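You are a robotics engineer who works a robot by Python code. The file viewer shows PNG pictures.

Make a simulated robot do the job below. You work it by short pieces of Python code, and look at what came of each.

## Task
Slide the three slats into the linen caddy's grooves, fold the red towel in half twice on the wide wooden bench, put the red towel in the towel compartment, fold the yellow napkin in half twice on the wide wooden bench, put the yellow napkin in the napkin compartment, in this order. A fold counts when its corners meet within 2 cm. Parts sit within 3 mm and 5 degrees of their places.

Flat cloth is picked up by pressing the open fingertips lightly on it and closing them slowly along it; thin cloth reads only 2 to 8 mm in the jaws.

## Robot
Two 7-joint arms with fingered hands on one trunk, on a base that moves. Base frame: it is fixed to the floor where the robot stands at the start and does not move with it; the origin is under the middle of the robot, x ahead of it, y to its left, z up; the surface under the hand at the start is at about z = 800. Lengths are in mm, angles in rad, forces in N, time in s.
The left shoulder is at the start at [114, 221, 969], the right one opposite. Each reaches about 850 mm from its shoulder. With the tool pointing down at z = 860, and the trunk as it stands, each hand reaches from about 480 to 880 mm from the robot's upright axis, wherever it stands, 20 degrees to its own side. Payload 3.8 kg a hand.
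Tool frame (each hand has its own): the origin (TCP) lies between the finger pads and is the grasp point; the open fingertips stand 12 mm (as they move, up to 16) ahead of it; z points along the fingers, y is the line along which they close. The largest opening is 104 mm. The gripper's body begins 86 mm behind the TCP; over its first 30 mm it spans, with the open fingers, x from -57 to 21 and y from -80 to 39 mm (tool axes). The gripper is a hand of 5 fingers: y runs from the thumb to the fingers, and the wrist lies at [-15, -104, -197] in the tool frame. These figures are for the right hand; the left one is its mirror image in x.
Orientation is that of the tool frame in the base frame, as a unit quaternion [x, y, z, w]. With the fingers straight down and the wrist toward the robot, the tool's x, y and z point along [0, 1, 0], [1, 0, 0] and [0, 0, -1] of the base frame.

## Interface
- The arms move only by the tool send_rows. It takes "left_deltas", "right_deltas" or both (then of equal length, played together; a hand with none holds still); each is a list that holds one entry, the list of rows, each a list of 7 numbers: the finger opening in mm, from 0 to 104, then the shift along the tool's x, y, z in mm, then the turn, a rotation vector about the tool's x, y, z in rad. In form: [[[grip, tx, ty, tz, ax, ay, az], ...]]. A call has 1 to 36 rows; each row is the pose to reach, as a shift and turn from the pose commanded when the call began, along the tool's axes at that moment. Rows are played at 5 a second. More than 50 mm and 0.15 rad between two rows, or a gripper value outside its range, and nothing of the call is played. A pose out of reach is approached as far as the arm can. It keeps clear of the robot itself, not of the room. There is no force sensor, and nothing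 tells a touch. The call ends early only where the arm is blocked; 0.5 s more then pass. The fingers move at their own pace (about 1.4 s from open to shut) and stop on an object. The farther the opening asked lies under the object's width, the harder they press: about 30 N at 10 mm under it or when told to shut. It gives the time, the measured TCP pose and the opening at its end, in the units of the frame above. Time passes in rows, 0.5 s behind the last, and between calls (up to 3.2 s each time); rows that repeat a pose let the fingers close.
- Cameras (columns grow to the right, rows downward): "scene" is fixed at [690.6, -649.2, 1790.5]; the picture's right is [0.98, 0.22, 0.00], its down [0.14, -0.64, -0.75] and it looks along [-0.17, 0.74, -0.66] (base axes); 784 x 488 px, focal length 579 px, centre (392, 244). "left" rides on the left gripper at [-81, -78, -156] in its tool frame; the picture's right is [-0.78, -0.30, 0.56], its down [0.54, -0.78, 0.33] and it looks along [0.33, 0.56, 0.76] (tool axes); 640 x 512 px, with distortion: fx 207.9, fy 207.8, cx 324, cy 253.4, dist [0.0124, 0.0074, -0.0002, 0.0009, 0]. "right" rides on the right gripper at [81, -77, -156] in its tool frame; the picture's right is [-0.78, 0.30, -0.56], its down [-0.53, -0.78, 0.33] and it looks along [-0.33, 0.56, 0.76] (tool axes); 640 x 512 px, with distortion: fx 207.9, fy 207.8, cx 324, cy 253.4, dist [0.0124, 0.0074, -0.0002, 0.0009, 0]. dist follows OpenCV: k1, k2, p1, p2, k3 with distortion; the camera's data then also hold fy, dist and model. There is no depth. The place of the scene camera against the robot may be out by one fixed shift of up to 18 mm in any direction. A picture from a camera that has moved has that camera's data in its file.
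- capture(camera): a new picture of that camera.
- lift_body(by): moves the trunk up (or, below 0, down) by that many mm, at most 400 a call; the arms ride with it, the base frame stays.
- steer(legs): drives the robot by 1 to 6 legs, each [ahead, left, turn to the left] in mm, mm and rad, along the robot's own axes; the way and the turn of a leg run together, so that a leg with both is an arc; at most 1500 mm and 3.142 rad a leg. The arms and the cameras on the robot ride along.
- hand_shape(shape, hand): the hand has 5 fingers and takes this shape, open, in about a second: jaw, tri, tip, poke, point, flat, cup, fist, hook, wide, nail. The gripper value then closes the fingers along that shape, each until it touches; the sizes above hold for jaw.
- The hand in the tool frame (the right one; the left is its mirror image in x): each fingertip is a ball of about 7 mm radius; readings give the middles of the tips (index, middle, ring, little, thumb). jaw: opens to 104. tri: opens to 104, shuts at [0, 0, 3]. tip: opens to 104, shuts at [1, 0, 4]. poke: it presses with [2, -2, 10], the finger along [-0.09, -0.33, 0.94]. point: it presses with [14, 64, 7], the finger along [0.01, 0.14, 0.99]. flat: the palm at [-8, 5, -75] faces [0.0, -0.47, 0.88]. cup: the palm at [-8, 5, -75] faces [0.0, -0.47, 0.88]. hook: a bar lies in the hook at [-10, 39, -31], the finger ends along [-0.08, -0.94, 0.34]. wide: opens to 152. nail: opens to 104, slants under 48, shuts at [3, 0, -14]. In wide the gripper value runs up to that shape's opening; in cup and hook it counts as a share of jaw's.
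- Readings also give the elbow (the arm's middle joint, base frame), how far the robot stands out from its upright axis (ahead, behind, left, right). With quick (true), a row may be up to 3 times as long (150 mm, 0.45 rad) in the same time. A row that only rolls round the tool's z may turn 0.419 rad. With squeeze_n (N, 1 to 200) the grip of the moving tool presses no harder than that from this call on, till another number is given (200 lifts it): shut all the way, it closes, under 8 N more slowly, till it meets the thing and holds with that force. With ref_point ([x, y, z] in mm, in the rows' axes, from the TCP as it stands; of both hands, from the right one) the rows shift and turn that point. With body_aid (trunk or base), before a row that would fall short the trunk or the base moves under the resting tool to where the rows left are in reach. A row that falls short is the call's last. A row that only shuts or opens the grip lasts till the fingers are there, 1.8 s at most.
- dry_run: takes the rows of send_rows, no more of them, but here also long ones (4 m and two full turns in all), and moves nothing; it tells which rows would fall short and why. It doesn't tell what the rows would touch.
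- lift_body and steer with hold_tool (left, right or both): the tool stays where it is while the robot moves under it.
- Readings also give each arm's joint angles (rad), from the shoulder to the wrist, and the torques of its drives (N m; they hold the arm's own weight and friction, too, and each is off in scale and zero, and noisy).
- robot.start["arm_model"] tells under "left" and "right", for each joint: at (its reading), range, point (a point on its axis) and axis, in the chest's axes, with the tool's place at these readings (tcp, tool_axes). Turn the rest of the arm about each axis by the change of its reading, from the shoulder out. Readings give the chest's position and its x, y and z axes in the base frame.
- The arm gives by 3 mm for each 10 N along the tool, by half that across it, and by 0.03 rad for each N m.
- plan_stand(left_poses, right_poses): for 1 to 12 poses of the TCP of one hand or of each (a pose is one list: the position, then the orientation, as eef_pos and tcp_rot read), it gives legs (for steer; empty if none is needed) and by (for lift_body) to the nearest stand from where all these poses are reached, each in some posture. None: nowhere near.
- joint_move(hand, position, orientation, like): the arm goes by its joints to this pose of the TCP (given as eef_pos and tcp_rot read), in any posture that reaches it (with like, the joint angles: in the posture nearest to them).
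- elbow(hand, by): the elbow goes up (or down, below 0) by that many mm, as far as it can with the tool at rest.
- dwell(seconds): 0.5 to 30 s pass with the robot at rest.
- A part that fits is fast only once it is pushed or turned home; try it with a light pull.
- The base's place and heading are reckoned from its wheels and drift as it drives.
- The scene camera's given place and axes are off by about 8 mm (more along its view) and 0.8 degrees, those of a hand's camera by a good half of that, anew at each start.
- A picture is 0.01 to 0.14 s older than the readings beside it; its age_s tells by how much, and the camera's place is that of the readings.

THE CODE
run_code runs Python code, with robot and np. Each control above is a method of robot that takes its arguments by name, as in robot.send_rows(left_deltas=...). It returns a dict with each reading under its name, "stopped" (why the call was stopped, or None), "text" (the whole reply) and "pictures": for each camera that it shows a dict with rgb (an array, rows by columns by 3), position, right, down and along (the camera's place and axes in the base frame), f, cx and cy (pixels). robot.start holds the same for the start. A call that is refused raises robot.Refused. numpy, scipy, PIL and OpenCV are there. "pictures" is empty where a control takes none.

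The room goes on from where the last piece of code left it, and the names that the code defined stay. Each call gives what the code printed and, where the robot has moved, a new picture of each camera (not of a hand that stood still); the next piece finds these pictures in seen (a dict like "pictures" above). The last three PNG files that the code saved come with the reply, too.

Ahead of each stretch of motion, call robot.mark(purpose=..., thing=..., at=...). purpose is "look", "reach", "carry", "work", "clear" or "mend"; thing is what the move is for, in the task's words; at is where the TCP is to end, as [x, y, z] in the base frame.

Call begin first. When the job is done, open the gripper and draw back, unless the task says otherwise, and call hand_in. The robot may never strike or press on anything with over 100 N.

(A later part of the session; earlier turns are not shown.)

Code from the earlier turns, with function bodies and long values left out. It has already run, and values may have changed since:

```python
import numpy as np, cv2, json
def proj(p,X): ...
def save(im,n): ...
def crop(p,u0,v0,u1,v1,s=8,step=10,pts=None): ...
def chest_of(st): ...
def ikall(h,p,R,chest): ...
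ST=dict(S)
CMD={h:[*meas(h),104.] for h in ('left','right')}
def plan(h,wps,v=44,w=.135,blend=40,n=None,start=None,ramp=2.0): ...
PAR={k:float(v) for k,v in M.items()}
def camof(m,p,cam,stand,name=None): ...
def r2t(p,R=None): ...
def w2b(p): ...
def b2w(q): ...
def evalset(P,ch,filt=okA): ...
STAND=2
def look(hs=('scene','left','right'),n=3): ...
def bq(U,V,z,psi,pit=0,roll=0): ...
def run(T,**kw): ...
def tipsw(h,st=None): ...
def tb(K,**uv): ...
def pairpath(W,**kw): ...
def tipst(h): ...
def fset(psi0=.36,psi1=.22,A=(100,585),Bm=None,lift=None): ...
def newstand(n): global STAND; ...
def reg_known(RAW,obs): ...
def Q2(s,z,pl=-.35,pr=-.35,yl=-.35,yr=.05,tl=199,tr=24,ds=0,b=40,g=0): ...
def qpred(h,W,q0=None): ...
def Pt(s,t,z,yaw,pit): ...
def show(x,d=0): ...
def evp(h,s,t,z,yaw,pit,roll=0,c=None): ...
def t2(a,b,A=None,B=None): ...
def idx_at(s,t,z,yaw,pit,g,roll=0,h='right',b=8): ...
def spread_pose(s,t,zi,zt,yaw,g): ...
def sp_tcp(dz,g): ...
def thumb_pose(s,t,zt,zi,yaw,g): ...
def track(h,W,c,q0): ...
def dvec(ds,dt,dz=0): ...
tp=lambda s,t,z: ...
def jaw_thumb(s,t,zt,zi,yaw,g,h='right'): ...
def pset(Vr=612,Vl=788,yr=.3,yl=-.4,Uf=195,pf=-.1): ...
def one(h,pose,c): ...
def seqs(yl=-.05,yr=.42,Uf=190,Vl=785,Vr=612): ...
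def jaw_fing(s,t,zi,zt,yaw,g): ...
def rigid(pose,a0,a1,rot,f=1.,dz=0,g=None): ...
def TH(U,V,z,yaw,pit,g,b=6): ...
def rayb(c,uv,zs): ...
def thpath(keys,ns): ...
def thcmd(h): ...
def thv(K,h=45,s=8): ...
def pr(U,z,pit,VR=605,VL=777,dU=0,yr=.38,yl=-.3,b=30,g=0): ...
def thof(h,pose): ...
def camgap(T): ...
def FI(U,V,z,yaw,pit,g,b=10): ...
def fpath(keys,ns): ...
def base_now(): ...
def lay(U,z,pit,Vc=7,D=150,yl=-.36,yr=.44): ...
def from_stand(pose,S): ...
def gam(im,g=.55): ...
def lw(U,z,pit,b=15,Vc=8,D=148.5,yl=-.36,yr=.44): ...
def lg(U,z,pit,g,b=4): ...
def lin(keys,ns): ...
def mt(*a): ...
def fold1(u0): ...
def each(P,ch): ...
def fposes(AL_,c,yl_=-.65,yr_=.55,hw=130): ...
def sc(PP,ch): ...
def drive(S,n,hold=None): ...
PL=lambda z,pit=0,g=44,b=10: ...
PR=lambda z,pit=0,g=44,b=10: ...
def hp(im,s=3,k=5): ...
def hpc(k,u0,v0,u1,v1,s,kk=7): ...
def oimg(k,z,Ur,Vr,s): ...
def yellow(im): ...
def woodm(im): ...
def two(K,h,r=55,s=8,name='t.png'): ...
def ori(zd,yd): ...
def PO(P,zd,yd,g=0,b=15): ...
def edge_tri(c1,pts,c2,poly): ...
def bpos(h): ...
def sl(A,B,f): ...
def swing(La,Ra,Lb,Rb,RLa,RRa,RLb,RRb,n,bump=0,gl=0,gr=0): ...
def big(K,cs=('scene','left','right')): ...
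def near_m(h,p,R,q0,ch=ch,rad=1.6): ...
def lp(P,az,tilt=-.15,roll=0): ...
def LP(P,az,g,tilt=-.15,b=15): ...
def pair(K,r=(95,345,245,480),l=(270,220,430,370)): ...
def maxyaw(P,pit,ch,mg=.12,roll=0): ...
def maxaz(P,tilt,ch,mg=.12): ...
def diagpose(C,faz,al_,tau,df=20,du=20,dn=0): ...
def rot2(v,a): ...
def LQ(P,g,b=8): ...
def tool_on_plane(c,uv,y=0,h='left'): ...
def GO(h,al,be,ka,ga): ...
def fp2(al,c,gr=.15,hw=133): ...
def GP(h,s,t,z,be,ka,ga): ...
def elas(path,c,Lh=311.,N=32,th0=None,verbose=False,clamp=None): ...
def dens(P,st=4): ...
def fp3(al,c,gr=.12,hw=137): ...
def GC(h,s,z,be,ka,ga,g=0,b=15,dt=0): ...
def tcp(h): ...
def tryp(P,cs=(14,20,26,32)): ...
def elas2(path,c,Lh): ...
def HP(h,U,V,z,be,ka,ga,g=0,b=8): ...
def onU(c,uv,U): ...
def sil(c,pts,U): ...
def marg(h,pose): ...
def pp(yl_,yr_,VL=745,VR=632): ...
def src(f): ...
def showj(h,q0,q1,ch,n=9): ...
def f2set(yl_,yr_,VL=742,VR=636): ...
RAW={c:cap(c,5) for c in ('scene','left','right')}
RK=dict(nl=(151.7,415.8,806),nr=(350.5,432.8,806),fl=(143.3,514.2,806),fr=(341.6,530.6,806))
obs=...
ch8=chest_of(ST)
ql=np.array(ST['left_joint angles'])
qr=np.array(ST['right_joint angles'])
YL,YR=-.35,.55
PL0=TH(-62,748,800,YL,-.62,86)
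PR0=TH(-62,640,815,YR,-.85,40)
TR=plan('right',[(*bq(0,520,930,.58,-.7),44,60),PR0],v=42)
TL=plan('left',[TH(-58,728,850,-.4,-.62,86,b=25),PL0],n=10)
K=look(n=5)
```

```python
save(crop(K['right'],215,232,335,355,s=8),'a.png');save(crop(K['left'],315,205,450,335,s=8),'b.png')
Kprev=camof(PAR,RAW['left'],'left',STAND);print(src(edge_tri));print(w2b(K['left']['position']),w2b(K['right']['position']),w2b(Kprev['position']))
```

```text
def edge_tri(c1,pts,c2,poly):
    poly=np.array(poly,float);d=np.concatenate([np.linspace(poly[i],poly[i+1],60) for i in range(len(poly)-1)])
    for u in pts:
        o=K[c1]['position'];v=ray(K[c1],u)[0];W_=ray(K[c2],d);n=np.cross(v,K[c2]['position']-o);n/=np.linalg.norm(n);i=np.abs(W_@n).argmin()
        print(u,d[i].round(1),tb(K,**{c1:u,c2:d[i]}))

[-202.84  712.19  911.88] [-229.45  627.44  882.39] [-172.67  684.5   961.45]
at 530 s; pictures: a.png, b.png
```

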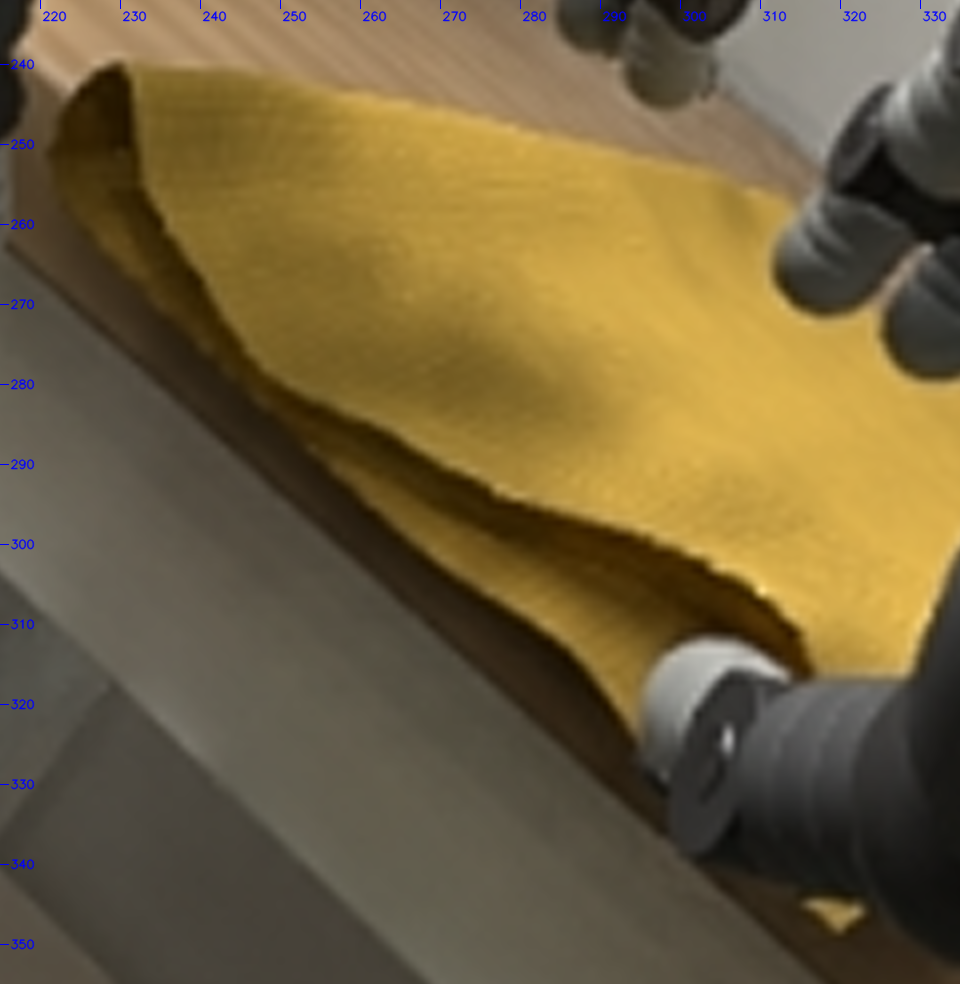

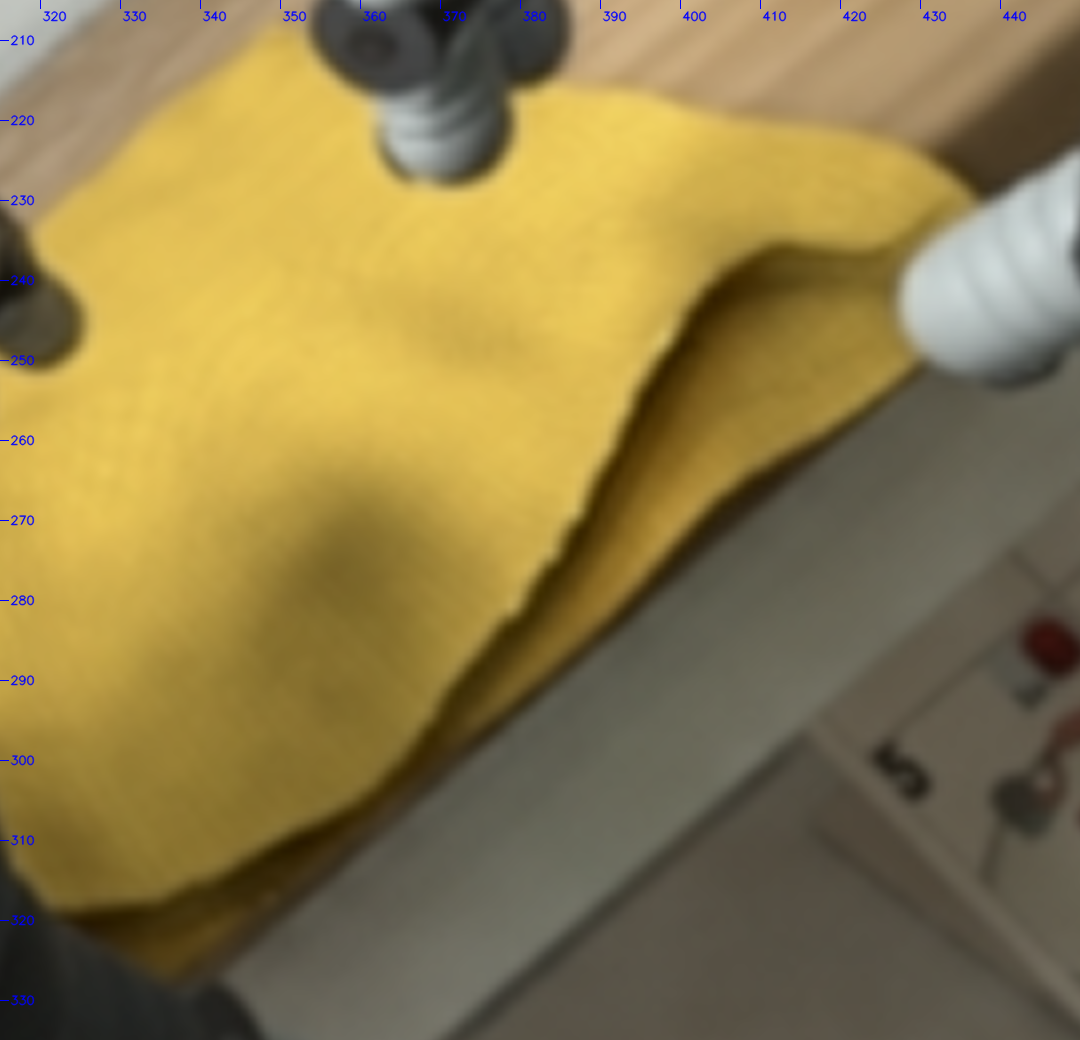

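```python
K['lp']=Kprev
top=[(433.5,306.5),(425,315.3),(415,316.5),(408,320),(401,331),(395,346),(390,360),(381,377),(367,398),(356,407),(345,416),(333,423),(320,426.5)]
bot=[(444.3,316.7),(430,333),(414,346.5),(402,361),(388,379),(368,403),(350,424),(338,437),(329,440)]
edge_tri('right',[(316.3,314),(313,309),(308,304.5),(298,299.5),(288,297),(277,293),(262,285.5),(249,279),(241,268),(233,255),(231,240.5)],'lp',top)
edge_tri('right',[(320,348.5),(295,325),(286,313.5),(271,303.5),(258,292.5),(245,280),(233,269),(222,256)],'lp',bot)
print('top corner',tb(K,left=(434,229.7),lp=(433.5,306.5)))
print('thumb',tb(K,left=(435,243),right=(304.5,321)),thcmd('right'),tipsw('right'))
```

```text
(316.3, 314) [413.  317.5] (array([-20.5, 639.7, 810.4]), [[0.0, 0.0], [-0.0, 0.0]])
(313, 309) [407.5 320.7] (array([-20. , 645.5, 811.9]), [[-0.0, -0.0], [0.0, -0.0]])
(308, 304.5) [403.8 326.5] (array([-22.4, 652.2, 812.9]), [[-0.0, -0.0], [0.0, -0.0]])
(298, 299.5) [398.3 337.9] (array([-24.3, 663.2, 810.8]), [[0.0, 0.0], [-0.0, 0.0]])
(288, 297) [393.7 349.6] (array([-24.5, 673.3, 806. ]), [[-0.0, -0.0], [0.0, -0.0]])
(277, 293) [388.5 362.9] (array([-26.3, 684.8, 802.2]), [[0.0, 0.0], [-0.0, 0.0]])
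(262, 285.5) [377.9 381.6] (array([-27.2, 702.6, 798.1]), [[0.1, 0.0], [-0.0, 0.1]])
(249, 279) [366.6 398.3] (array([-25.5, 719.6, 793.3]), [[0.0, 0.0], [-0.0, 0.0]])
(241, 268) [352.3 410.1] (array([-25.6, 734.7, 796.7]), [[-0.0, -0.0], [0.0, -0.0]])
(233, 255) [334.  422.4] (array([-24.6, 752.1, 801.5]), [[0.0, 0.0], [-0.0, 0.0]])
(231, 240.5) [320.  426.5] (array([-30.6, 759.3, 815. ]), [[0.9, 0.3], [-0.4, 1.5]])
(320, 348.5) [444.3 316.7] (array([-24.1, 616.2, 787.5]), [[0.0, 0.0], [-0.0, 0.0]])
(295, 325) [419.4 341.9] (array([-22.4, 650.2, 787.6]), [[-0.1, -0.0], [0.0, -0.1]])
(286, 313.5) [409.3 352.2] (array([-25.4, 664.4, 791.7]), [[0.0, 0.0], [-0.0, 0.0]])
(271, 303.5) [395.6 369.2] (array([-23.5, 684.1, 788.2]), [[0.0, 0.0], [-0.0, 0.0]])
(258, 292.5) [382.2 385.9] (array([-24.4, 702.8, 788.1]), [[-0.1, -0.0], [0.0, -0.1]])
(245, 280) [367.4 403.7] (array([-26.7, 722.2, 790. ]), [[-0.0, -0.0], [0.0, -0.0]])
(233, 269) [352.4 421.2] (array([-27.5, 740.8, 790.7]), [[0.0, 0.0], [-0.0, 0.0]])
(222, 256) [333.3 438.6] (array([-26.8, 761.2, 793.2]), [[-0.0, -0.0], [0.0, -0.0]])
top corner (array([-17.7, 615.5, 798.2]), [[-0.4, 0.1], [0.4, -0.1]])
thumb (array([-58.4, 641.6, 812.8]), [[0.3, 0.7], [0.6, -0.3]]) [-62. 640. 815.] [[224.45 694.38 855.16]
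 [235.44 680.63 855.22]
 [243.9  666.43 857.55]
 [247.39 648.46 867.62]
 [199.54 666.65 813.92]]
at 530 s; pictures: none, as the robot has not moved
```

```python
o=(YR,-.85,40)
keys=[TH(-35,649,802,*o,b=8),TH(-22,648,805.5,*o),TH(-12,643,810.5,*o),TH(-3,637,813,*o)]
T=plan('right',keys,v=9,ramp=1.5);print(len(T))
robot.mark(purpose='mend',thing='yellow napkin',at=[float(v) for v in keys[-1][0]])
print(camgap(dict(left=[CMD['left']]*len(T),right=T)))
print(run(dict(right=T)))
K=look(n=4);save(crop(K['right'],215,232,365,370,s=6),'a.png');save(crop(K['left'],315,175,470,335,s=6),'b.png')
```

```text
9
84.38179658571906
right pos [276.2 684.9 834.7] err [ 0.   0.4 -0.7] rot err [0.0, 0.002, -0.0] grip 39.6 q [0.592, 0.197, -1.073, 1.677, -0.894, -0.916, 1.339] elbow [93.1, 210.3, 869.4]
chest [-174.3, 360.6, 1134.6] bow 0.163 base [-191.2, 351.7, 0.463] t 533.1
True
at 533 s; pictures: scene, right, a.png, b.png
```

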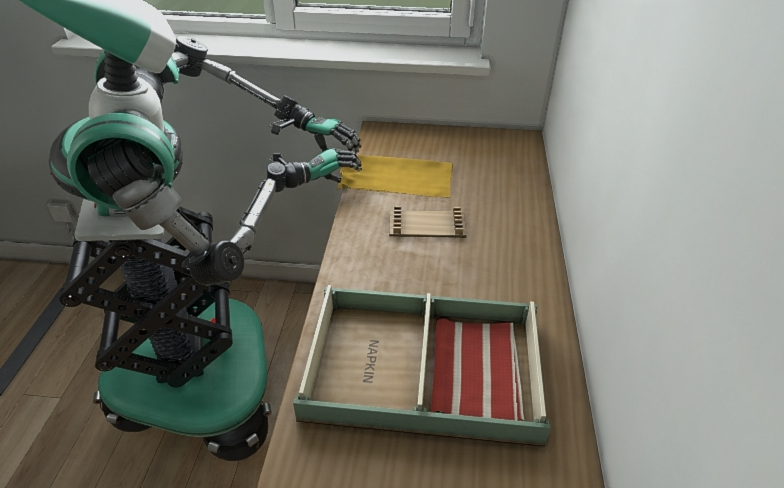

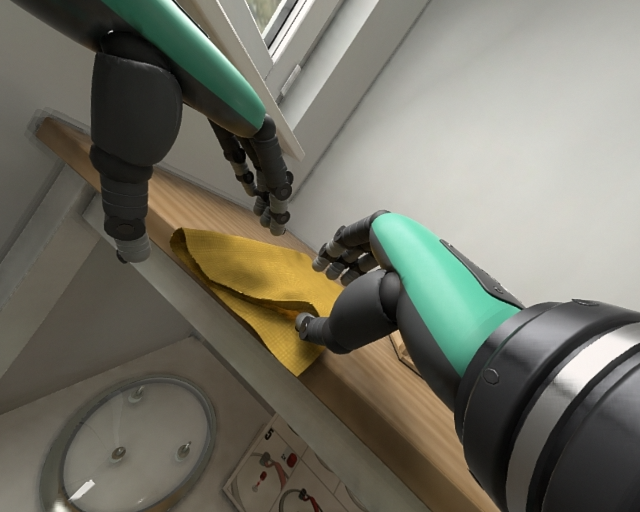

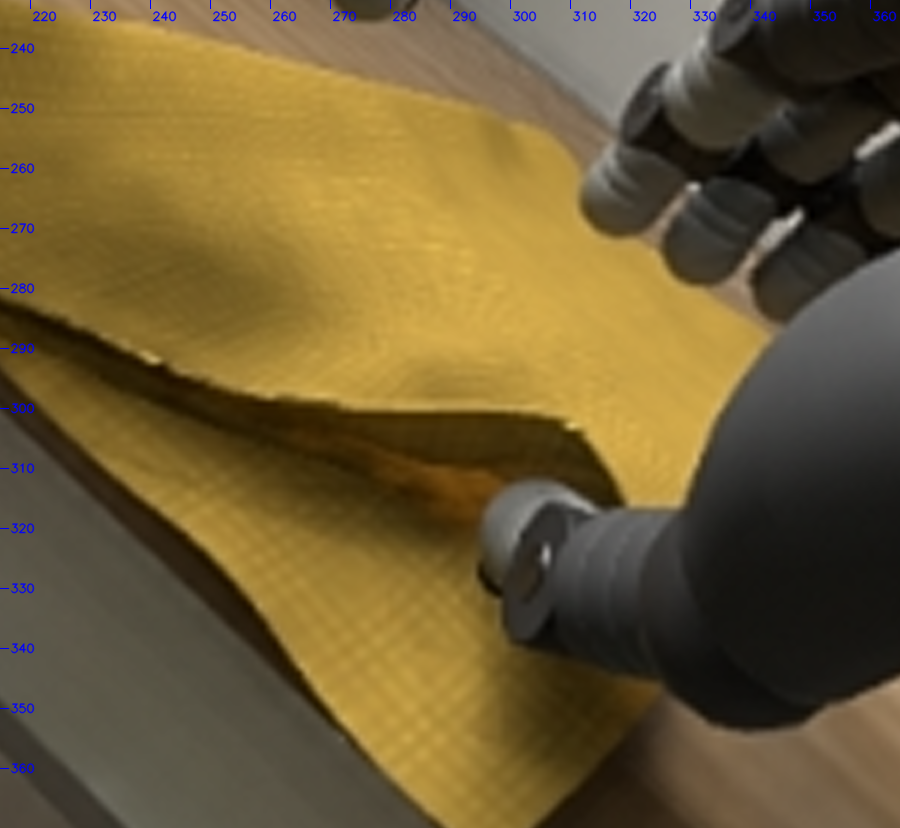

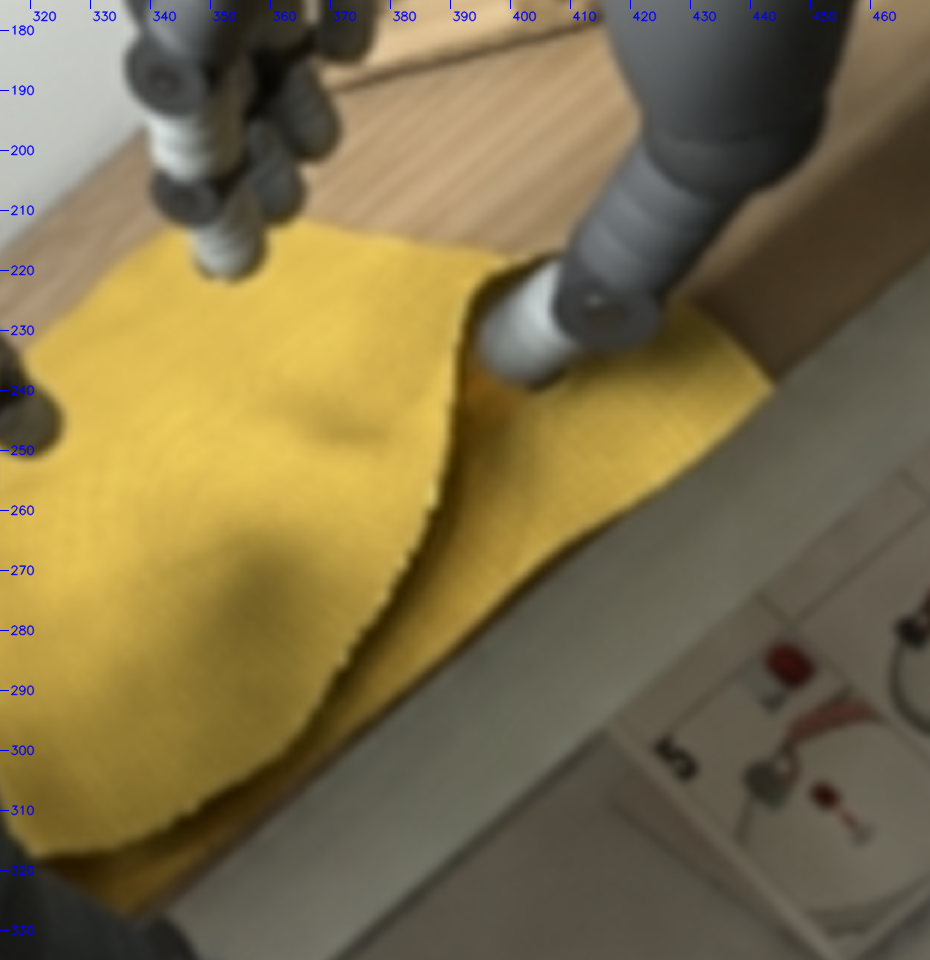

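```python
save(crop(K['scene'],325,140,465,210,s=8),'a.png');save(crop(K['right'],250,280,345,385,s=9),'b.png');save(crop(K['left'],365,200,450,275,s=12),'c.png')
topL=[(408,217),(400,219.5),(395,222),(392.5,228),(390.5,238),(389,248),(387,258),(383,268),(377,279),(369,291)]
edge_tri('right',[(319,315),(316,309),(312,304),(307,301.3),(295,300.5),(280,300),(265,298.5),(250,295.5),(238,291)],'left',topL)
print('thumb',tb(K,left=(402,231.5),right=(304.5,321)),thcmd('right'))
```

```text
(319, 315) [393.9 224.7] (array([ 17.6, 632.3, 815.2]), [[0.0, -0.0], [0.0, 0.0]])
(316, 309) [404.6 218.1] (array([-22.1, 634.8, 830.6]), [[-0.0, 0.0], [-0.0, -0.0]])
(312, 304) [405.6 217.8] (array([-32.1, 638.3, 834.7]), [[-0.0, 0.0], [-0.0, -0.0]])
(307, 301.3) [393.1 226.5] (array([-12.3, 644.7, 827.4]), [[-0.0, 0.0], [-0.0, -0.0]])
(295, 300.5) [391.  235.6] (array([-14.3, 652.4, 822.4]), [[-0.0, 0.0], [-0.0, -0.0]])
(280, 300) [389.2 246.8] (array([-18.1, 661.4, 816.3]), [[0.0, -0.0], [0.0, 0.0]])
(265, 298.5) [387.  257.8] (array([-22.3, 670.6, 811.1]), [[-0.0, 0.0], [-0.0, -0.0]])
(250, 295.5) [382.1 269.7] (array([-23. , 681.6, 805.2]), [[-0.0, 0.0], [-0.0, -0.0]])
(238, 291) [377.2 278.6] (array([-24.9, 691. , 802.4]), [[0.0, -0.0], [0.0, 0.0]])
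thumb (array([ -4.7, 637.5, 812.1]), [[0.5, 0.8], [0.9, -0.8]]) [ -3. 637. 813.]
at 533 s; pictures: a.png, b.png, c.png
```

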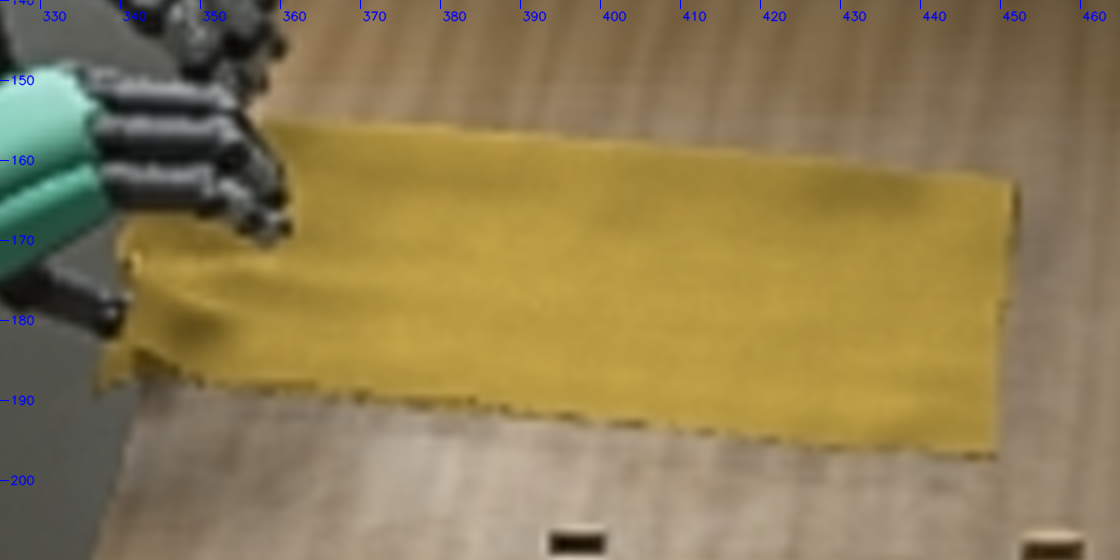

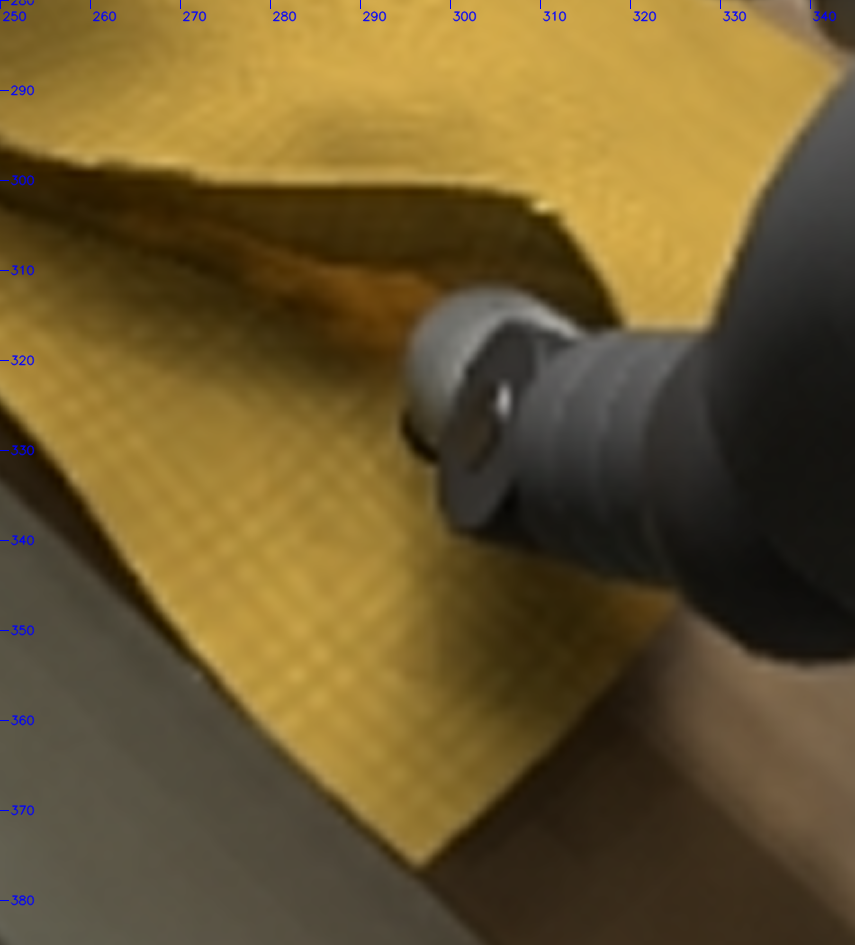

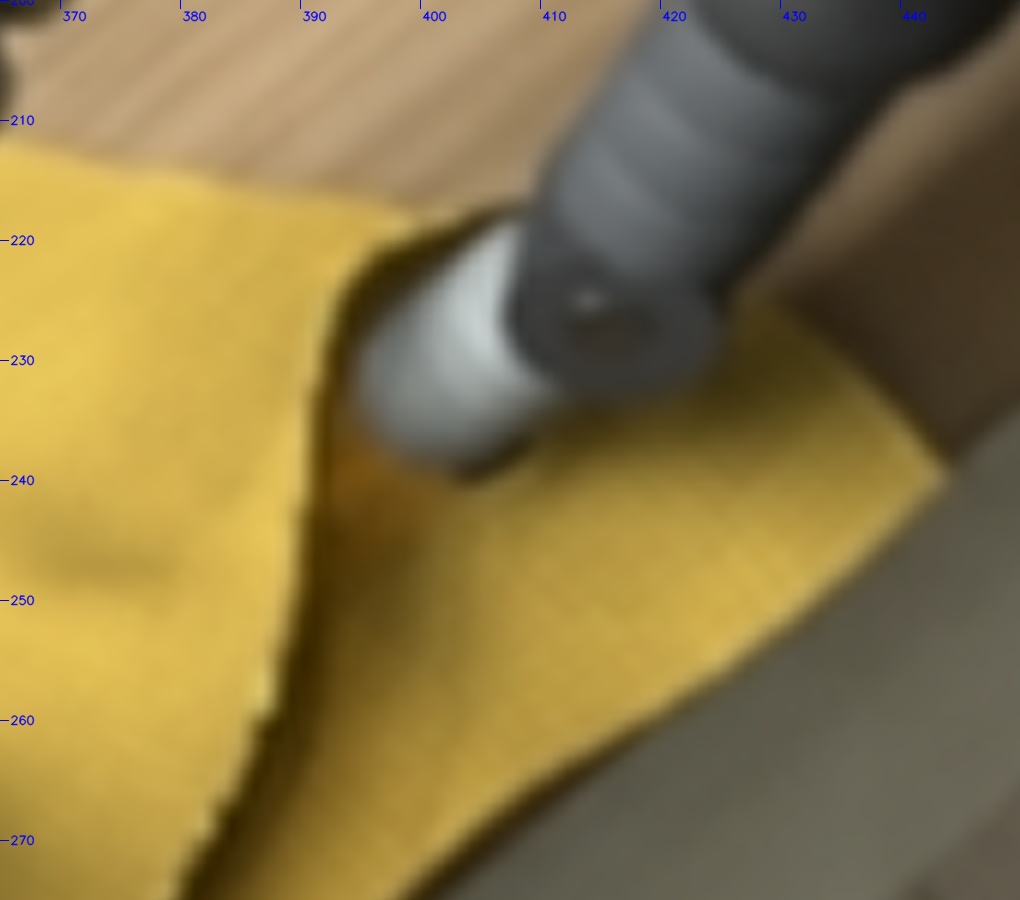

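```python
T=thpath([(-3,637,813,YR,-.85,40),(0,637,813,YR,-.85,22),(0,637,813,YR,-.85,0)],[3,4]);T+=[T[-1]]*2
print(run(dict(right=T)))
K=look(n=4);save(crop(K['right'],215,232,365,385,s=6),'a.png');save(crop(K['left'],340,175,470,305,s=7),'b.png');save(crop(K['scene'],325,140,395,210,s=10),'c.png')
```

```text
right pos [268.5 676.6 820.4] err [-0.2 -0.2 -0. ] rot err [0.0, 0.002, -0.0] grip 0.1 q [0.557, 0.213, -1.086, 1.681, -0.944, -0.911, 1.377] elbow [84.7, 203.1, 866.4]
chest [-174.3, 360.6, 1134.6] bow 0.163 base [-191.2, 351.7, 0.463] t 535.4
True
at 536 s; pictures: scene, right, a.png, b.png, c.png
```

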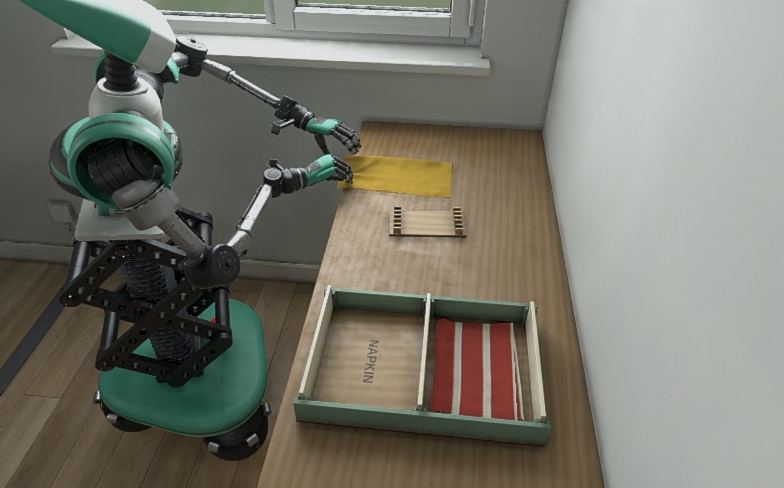

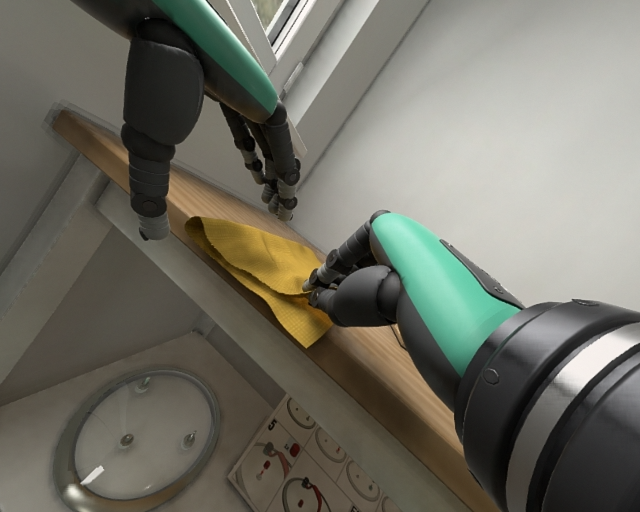

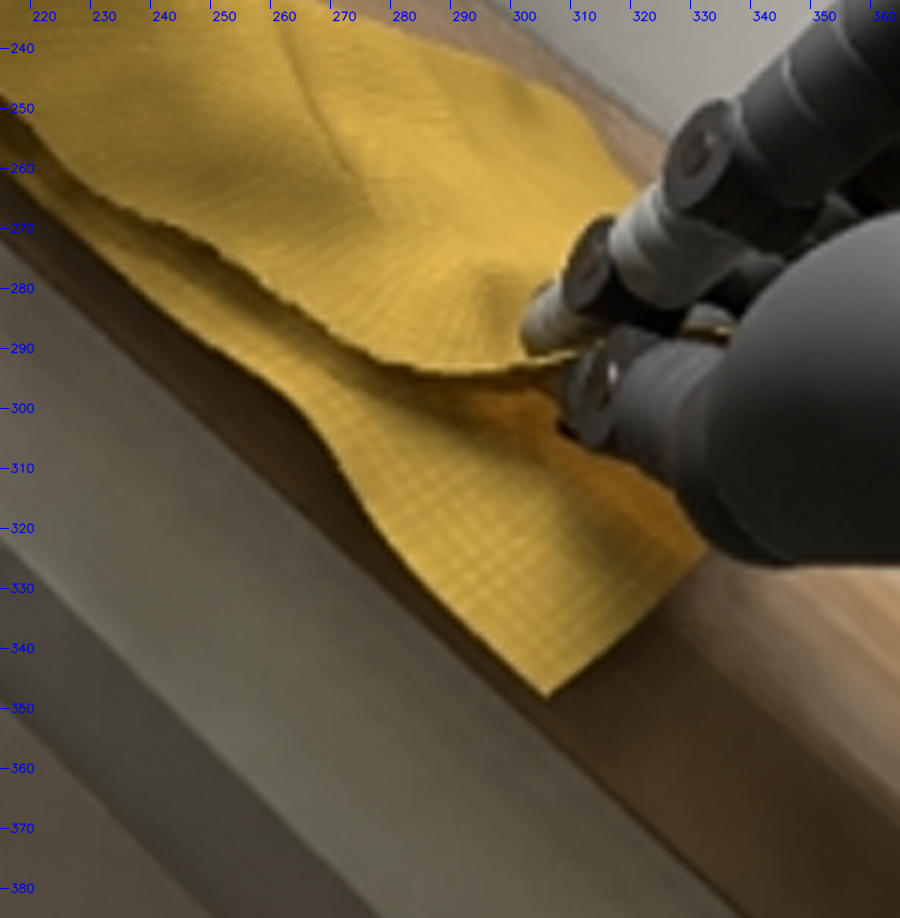

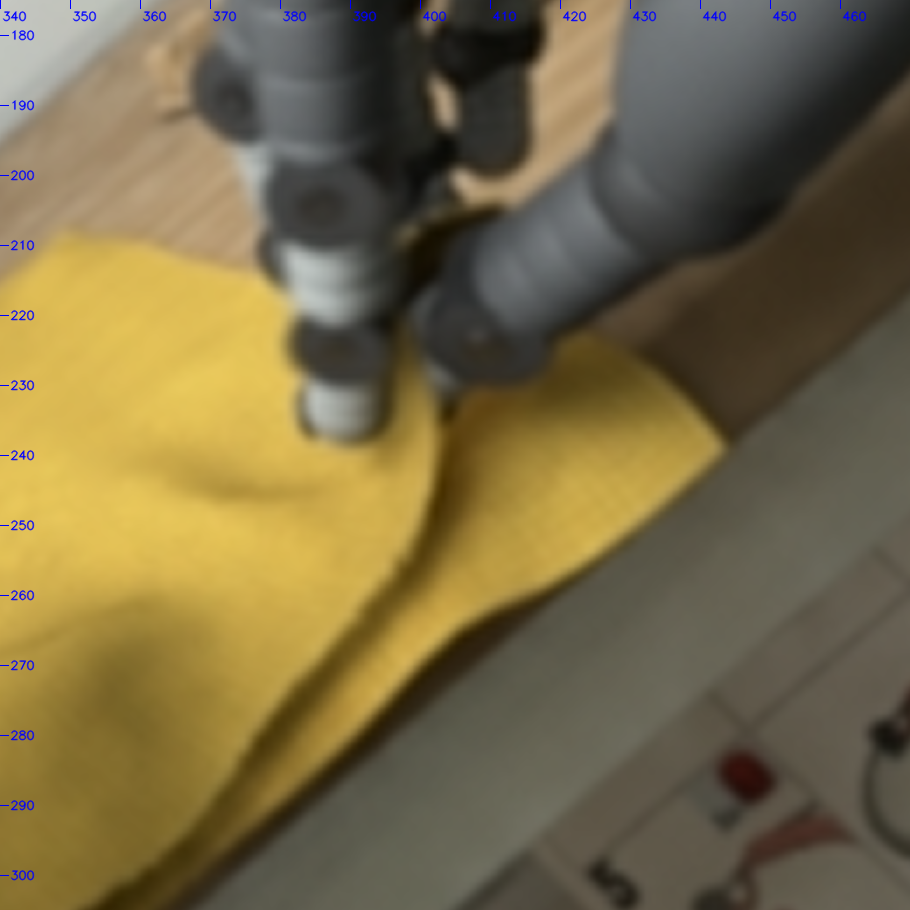

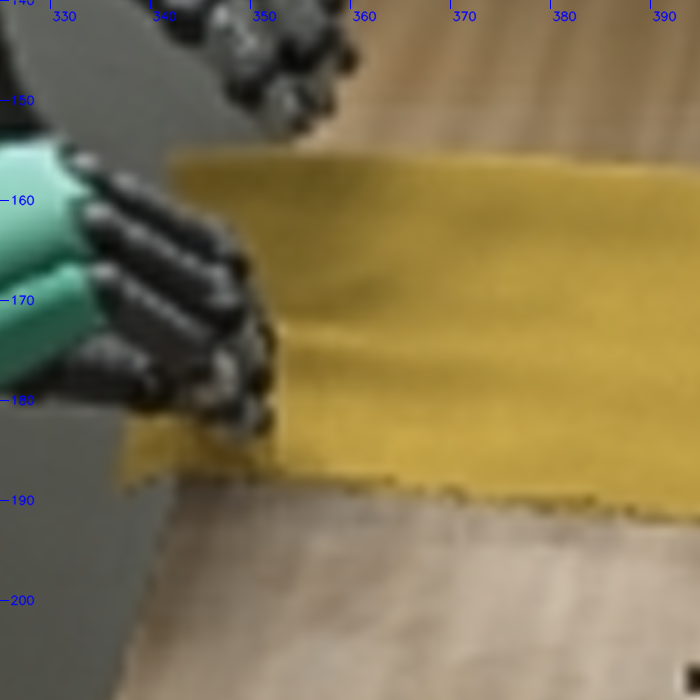

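```python
print('corner',tb(K,left=(412,204.7),right=(337,287.3)), 'bottom',tb(K,left=(443.7,238.7),right=(306,348)))
topL=[(412,204.7),(403,206.5),(398,212),(398,222),(401,229),(402.7,237),(402,247),(398.5,255),(390,264.5),(378,278),(368,293)]
edge_tri('right',[(311,291),(304,292.5),(296,294),(286,294),(277,291),(265,283),(250,272.5)],'left',topL)
print([w2b(r2t(t)).round(1) for t in tipsw('right')],tcp('right'))
```

```text
corner (array([-27.3, 624.9, 837.9]), [[0.0, 0.2], [0.2, -0.1]]) bottom (array([-25.4, 615.9, 787.3]), [[0.3, 0.6], [0.8, -0.6]])
(311, 291) [401.2 229.8] (array([-13.8, 640.6, 819.5]), [[0.0, -0.0], [0.0, 0.0]])
(304, 292.5) [402.4 235.4] (array([-17. , 644. , 815.8]), [[0.0, -0.0], [0.0, 0.0]])
(296, 294) [402.3 242.1] (array([-18.4, 648.3, 811. ]), [[-0.0, 0.0], [-0.0, -0.0]])
(286, 294) [400.6 250.3] (array([-19.4, 654.8, 805.9]), [[0.0, -0.0], [0.0, 0.0]])
(277, 291) [396.2 257.6] (array([-19.1, 662.4, 802.8]), [[-0.0, 0.0], [-0.0, -0.0]])
(265, 283) [388.2 266.6] (array([-20.4, 674.5, 801.7]), [[0.0, -0.0], [0.0, 0.0]])
(250, 272.5) [378.2 277.8] (array([-23.1, 689.5, 801.2]), [[0.0, -0.0], [0.0, 0.0]])
[array([ -1.5, 643.6, 820. ]), array([  8.1, 628. , 821.2]), array([ 11. , 611.6, 820.4]), array([ 13.2, 593.8, 829.5]), array([ -3.7, 632.7, 812.1])] [  2.1 638.3 820.4]
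at 536 s; pictures: none, as the robot has not moved
```

```python
T=thpath([(0,637,813,YR,-.85,0),(-9.5,637,811.5,YR,-.85,0)],[4])+[TH(-9.5,637,811.5,YR,-.85,0)[:3]]
T+=thpath([(-9.5,637,811.5,YR,-.85,0),(-9.5,637,811,YR,-.85,24),(-20,636,806,YR,-.83,40),(-38,634,802,YR,-.76,60),(-56,632,792,YR,-.66,80),(-58,632,785,YR,-.62,86)],[3,2,2,2,2])
print(camgap(dict(left=[CMD['left']]*len(T),right=T)))
print(run(dict(right=T)))
K=look(n=5);save(crop(K['right'],200,215,345,360,s=7),'a.png');save(crop(K['left'],315,195,460,335,s=7),'b.png');save(crop(K['scene'],325,140,465,210,s=8),'c.png')
```

```text
71.0659487486536
right pos [239.4 687.4 816.6] err [-1.2 -0.5  0. ] rot err [0.0, 0.004, -0.001] grip 85.5 q [0.579, 0.127, -1.061, 1.73, -0.621, -1.063, 1.094] elbow [84.2, 229.0, 867.4]
chest [-174.3, 360.6, 1134.3] bow 0.163 base [-191.2, 351.7, 0.463] t 539.6
True
at 540 s; pictures: scene, right, a.png, b.png, c.png
```

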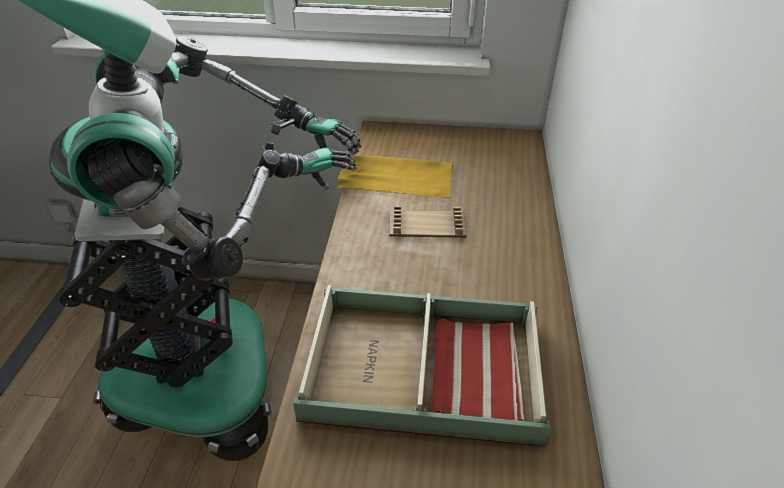

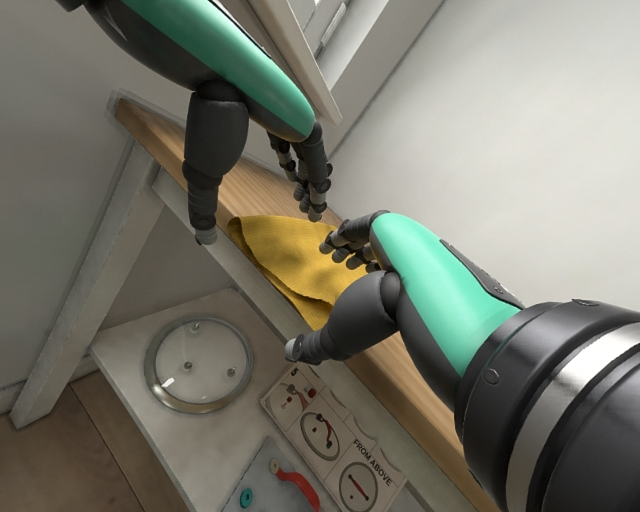

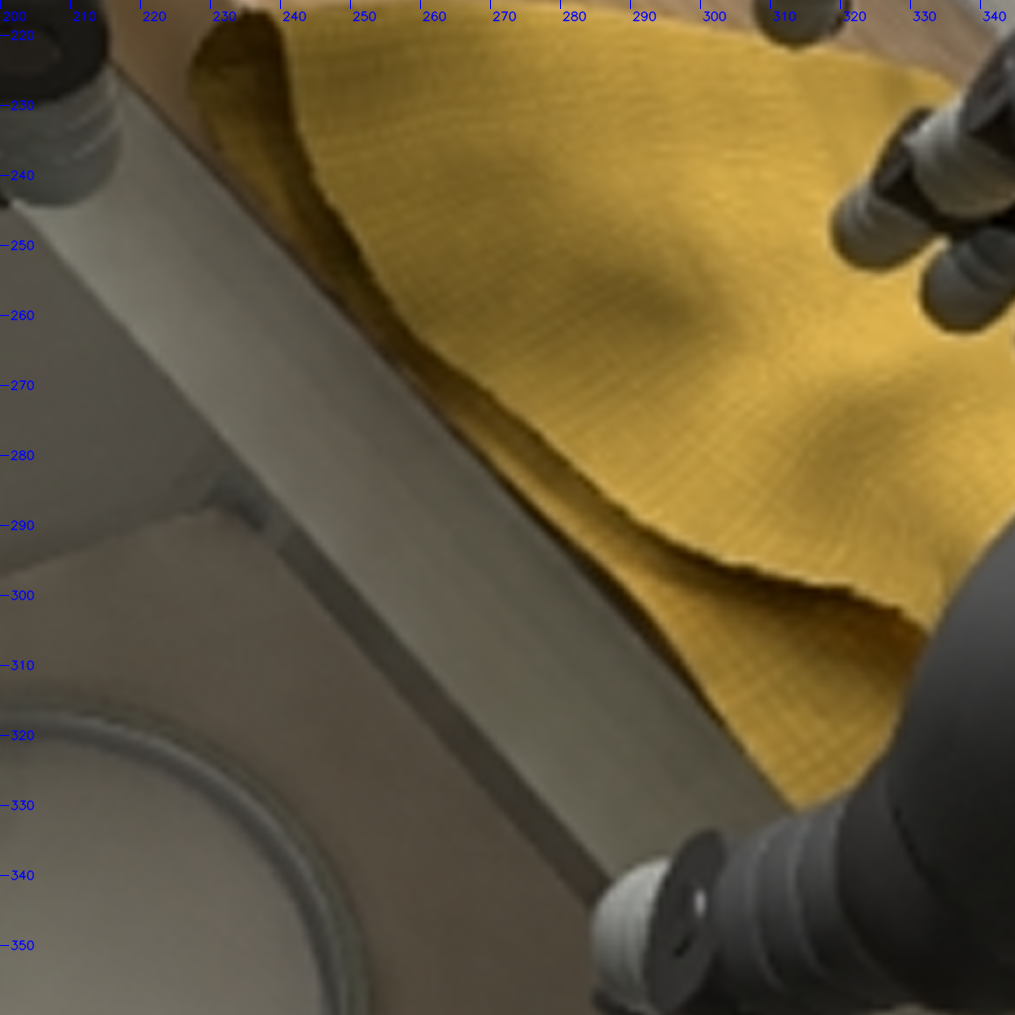

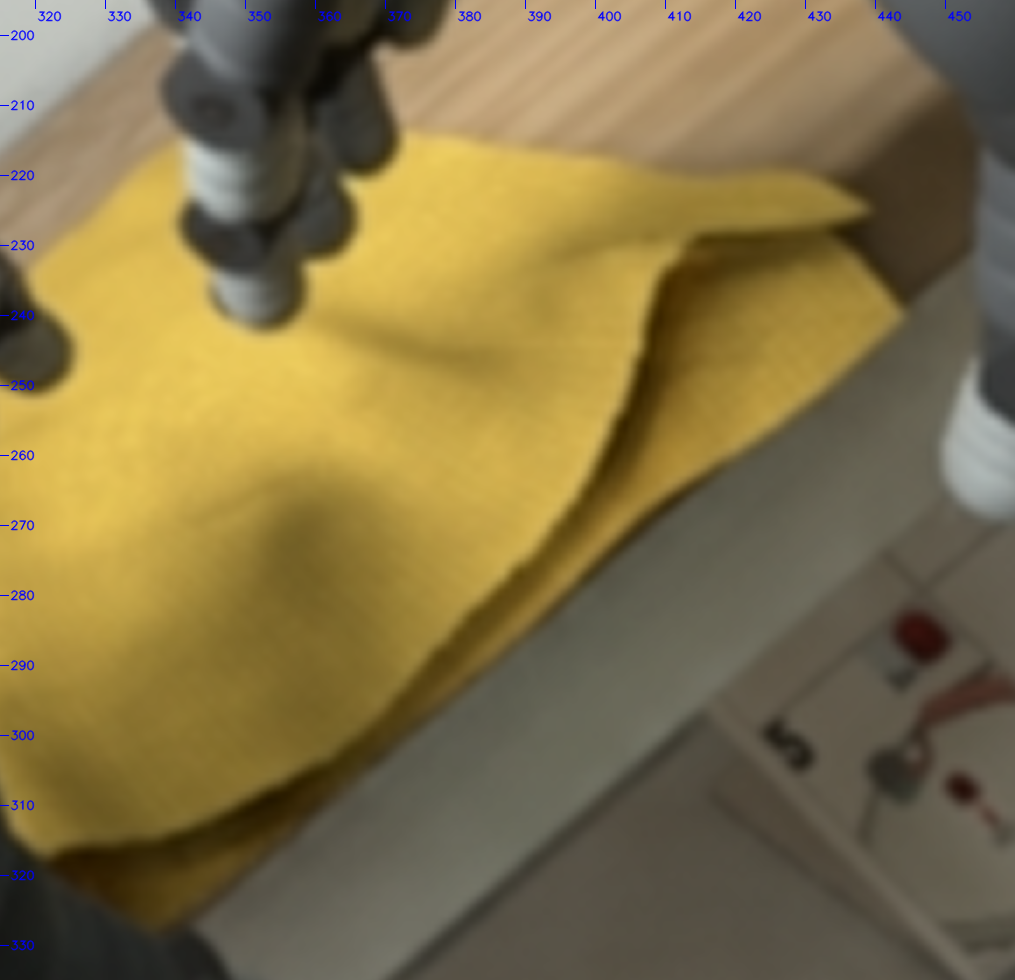

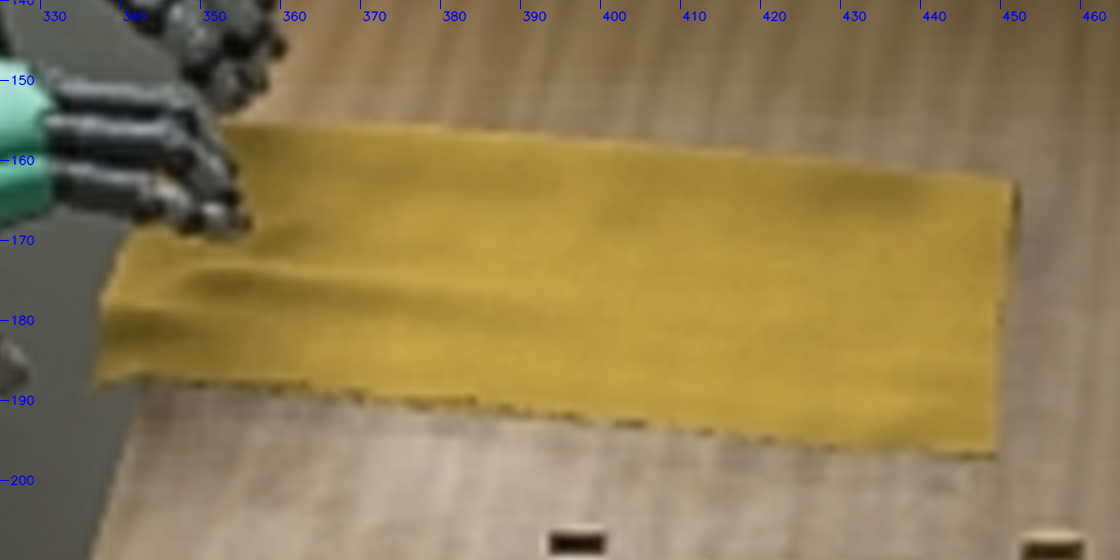

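```python
print(tb(K,left=(439.6,225),scene=(337,184.5)),[onU('left',(439.6,225),u) for u in (-20,-24,-28)])
topL=[(439.6,225),(425,228),(414,229.2),(409,235),(406.5,244),(403,255),(397,267),(389,276),(378,286),(368,298),(358,305),(345,312),(333,315.5),(322,317)]
edge_tri('right',[(332.5,305),(327,301.5),(318,299),(305,296),(293,291),(282,282),(271,272.5),(260,264),(252,252),(244,239)],'left',topL)
def pinchkeys(V,y,dU=0,dz=0):
    return [(-26+dU,V,771+dz,y,-.62,86),(-21+dU,V,780+dz,y,-.6,74),(-17+dU,V,793+dz,y,-.57,60),(-11+dU,V,806+dz,y,-.55,46),(-7+dU,V,812+dz,y,-.55,0)]
for VL,VR,yl_,yr_ in [(748,632,-.35,.55),(745,632,-.45,.55),(745,632,-.45,.6),(742,634,-.5,.6),(745,634,-.4,.65)]:
    print(VL,VR,yl_,yr_,round(camgap(dict(left=thpath(pinchkeys(VL,yl_),[2]*4),right=thpath(pinchkeys(VR,yr_),[2]*4)))),[round(camgap(dict(left=[bq(0,VL,1100,yl_,p)],right=[bq(0,VR,1100,yr_,p)]))) for p in (-.55,-.4,-.25)],evalset(f2set(yl_,yr_,VL,VR),(r2t(*chest_of(ST)))).round(2))
```

```text
(array([-23.3, 614.2, 804.8]), [[-4.2, -0.4], [-0.9, 0.9]]) [array([-20. , 609. , 799.4]), array([-24. , 611.3, 801.8]), array([-28. , 613.6, 804.3])]
(332.5, 305) [413.7 229.5] (array([-26.1, 635.3, 817.4]), [[0.0, -0.0], [0.0, 0.0]])
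(327, 301.5) [408.9 235.3] (array([-22.8, 640.9, 814.3]), [[-0.0, 0.0], [-0.0, -0.0]])
(318, 299) [430.2 226.9] (array([-73.4, 645.4, 835.9]), [[0.0, -0.0], [0.0, 0.0]])
(305, 296) [402.6 255.8] (array([-26.5, 658.4, 804.1]), [[0.0, -0.0], [0.0, 0.0]])
(293, 291) [396.2 267.9] (array([-25.4, 670. , 798. ]), [[0.0, -0.0], [0.0, 0.0]])
(282, 282) [384.9 279.7] (array([-20.5, 685.1, 793. ]), [[0.0, -0.0], [0.0, 0.0]])
(271, 272.5) [344.6 312.1] (array([151.1, 760.2, 685.3]), [[-0.0, 0.0], [-0.0, -0.0]])
(260, 264) [368. 298.] (array([-30.6, 710. , 795.9]), [[0.5, -0.4], [0.4, 0.5]])
(252, 252) [368. 298.] (array([-57.1, 710.3, 814.2]), [[0.1, -0.1], [0.1, 0.1]])
(244, 239) [349.6 309.5] (array([-47.6, 728.5, 811.2]), [[0.0, -0.0], [0.0, 0.0]])
748 632 -0.35 0.55 71 [98, 85, 69] [0.87 0.81 0.84 0.91 0.71 1.04 0.67 0.74 0.75 0.76 0.76 0.78]
745 632 -0.45 0.55 81 [112, 97, 79] [0.92 0.87 0.9  0.83 0.61 0.97 0.67 0.74 0.75 0.76 0.76 0.78]
745 632 -0.45 0.6 88 [120, 105, 86] [0.92 0.87 0.9  0.83 0.61 0.97 0.7  0.74 0.76 0.78 0.78 0.8 ]
742 634 -0.5 0.6 90 [124, 108, 88] [0.95 0.91 0.93 0.79 0.55 0.93 0.69 0.74 0.76 0.78 0.77 0.8 ]
745 634 -0.4 0.65 87 [118, 103, 85] [0.89 0.84 0.87 0.87 0.67 1.01 0.71 0.73 0.76 0.8  0.79 0.82]
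at 540 s; pictures: none, as the robot has not moved
```

```python
YL,YR=-.45,.55;VL,VR=745,633
def scoop(V,y): return [TH(-42,V,772,y,-.72,80,b=10),TH(-19,V,771,y,-.72,80,b=5),TH(-16,V,781,y,-.7,72),TH(-14,V,793,y,-.67,58),TH(-10,V,806,y,-.62,44)]
T=pairpath(list(zip(scoop(VL,YL),scoop(VR,YR))),v=9,w=.05,ramp=1.5);print(len(T['left']),camgap(T))
robot.mark(purpose='reach',thing='yellow napkin',at=[float(v) for v in T['right'][-1][0]])
print(run(T))
K=look(n=4);save(crop(K['right'],140,170,365,360,s=5),'a.png');save(crop(K['left'],280,150,500,360,s=5),'b.png')
```

```text
10 72.74914167336567
left pos [265.6 771.8 824.6] err [-0.3 -2.1 -0.8] rot err [-0.001, 0.002, 0.002] grip 43.4 q [1.306, 1.094, -1.613, 1.627, 0.192, 0.227, 1.07] elbow [-219.0, 862.7, 1059.7]
right pos [274.3 683.8 826.2] err [-0.3  0.2  0.8] rot err [0.005, -0.001, -0.0] grip 43.5 q [0.635, 0.162, -1.025, 1.707, -0.546, -1.025, 1.079] elbow [101.0, 228.2, 875.1]
chest [-174.6, 361.0, 1134.4] bow 0.163 base [-191.2, 351.7, 0.463] t 542.8
True
at 543 s; pictures: scene, right, left, a.png, b.png
```

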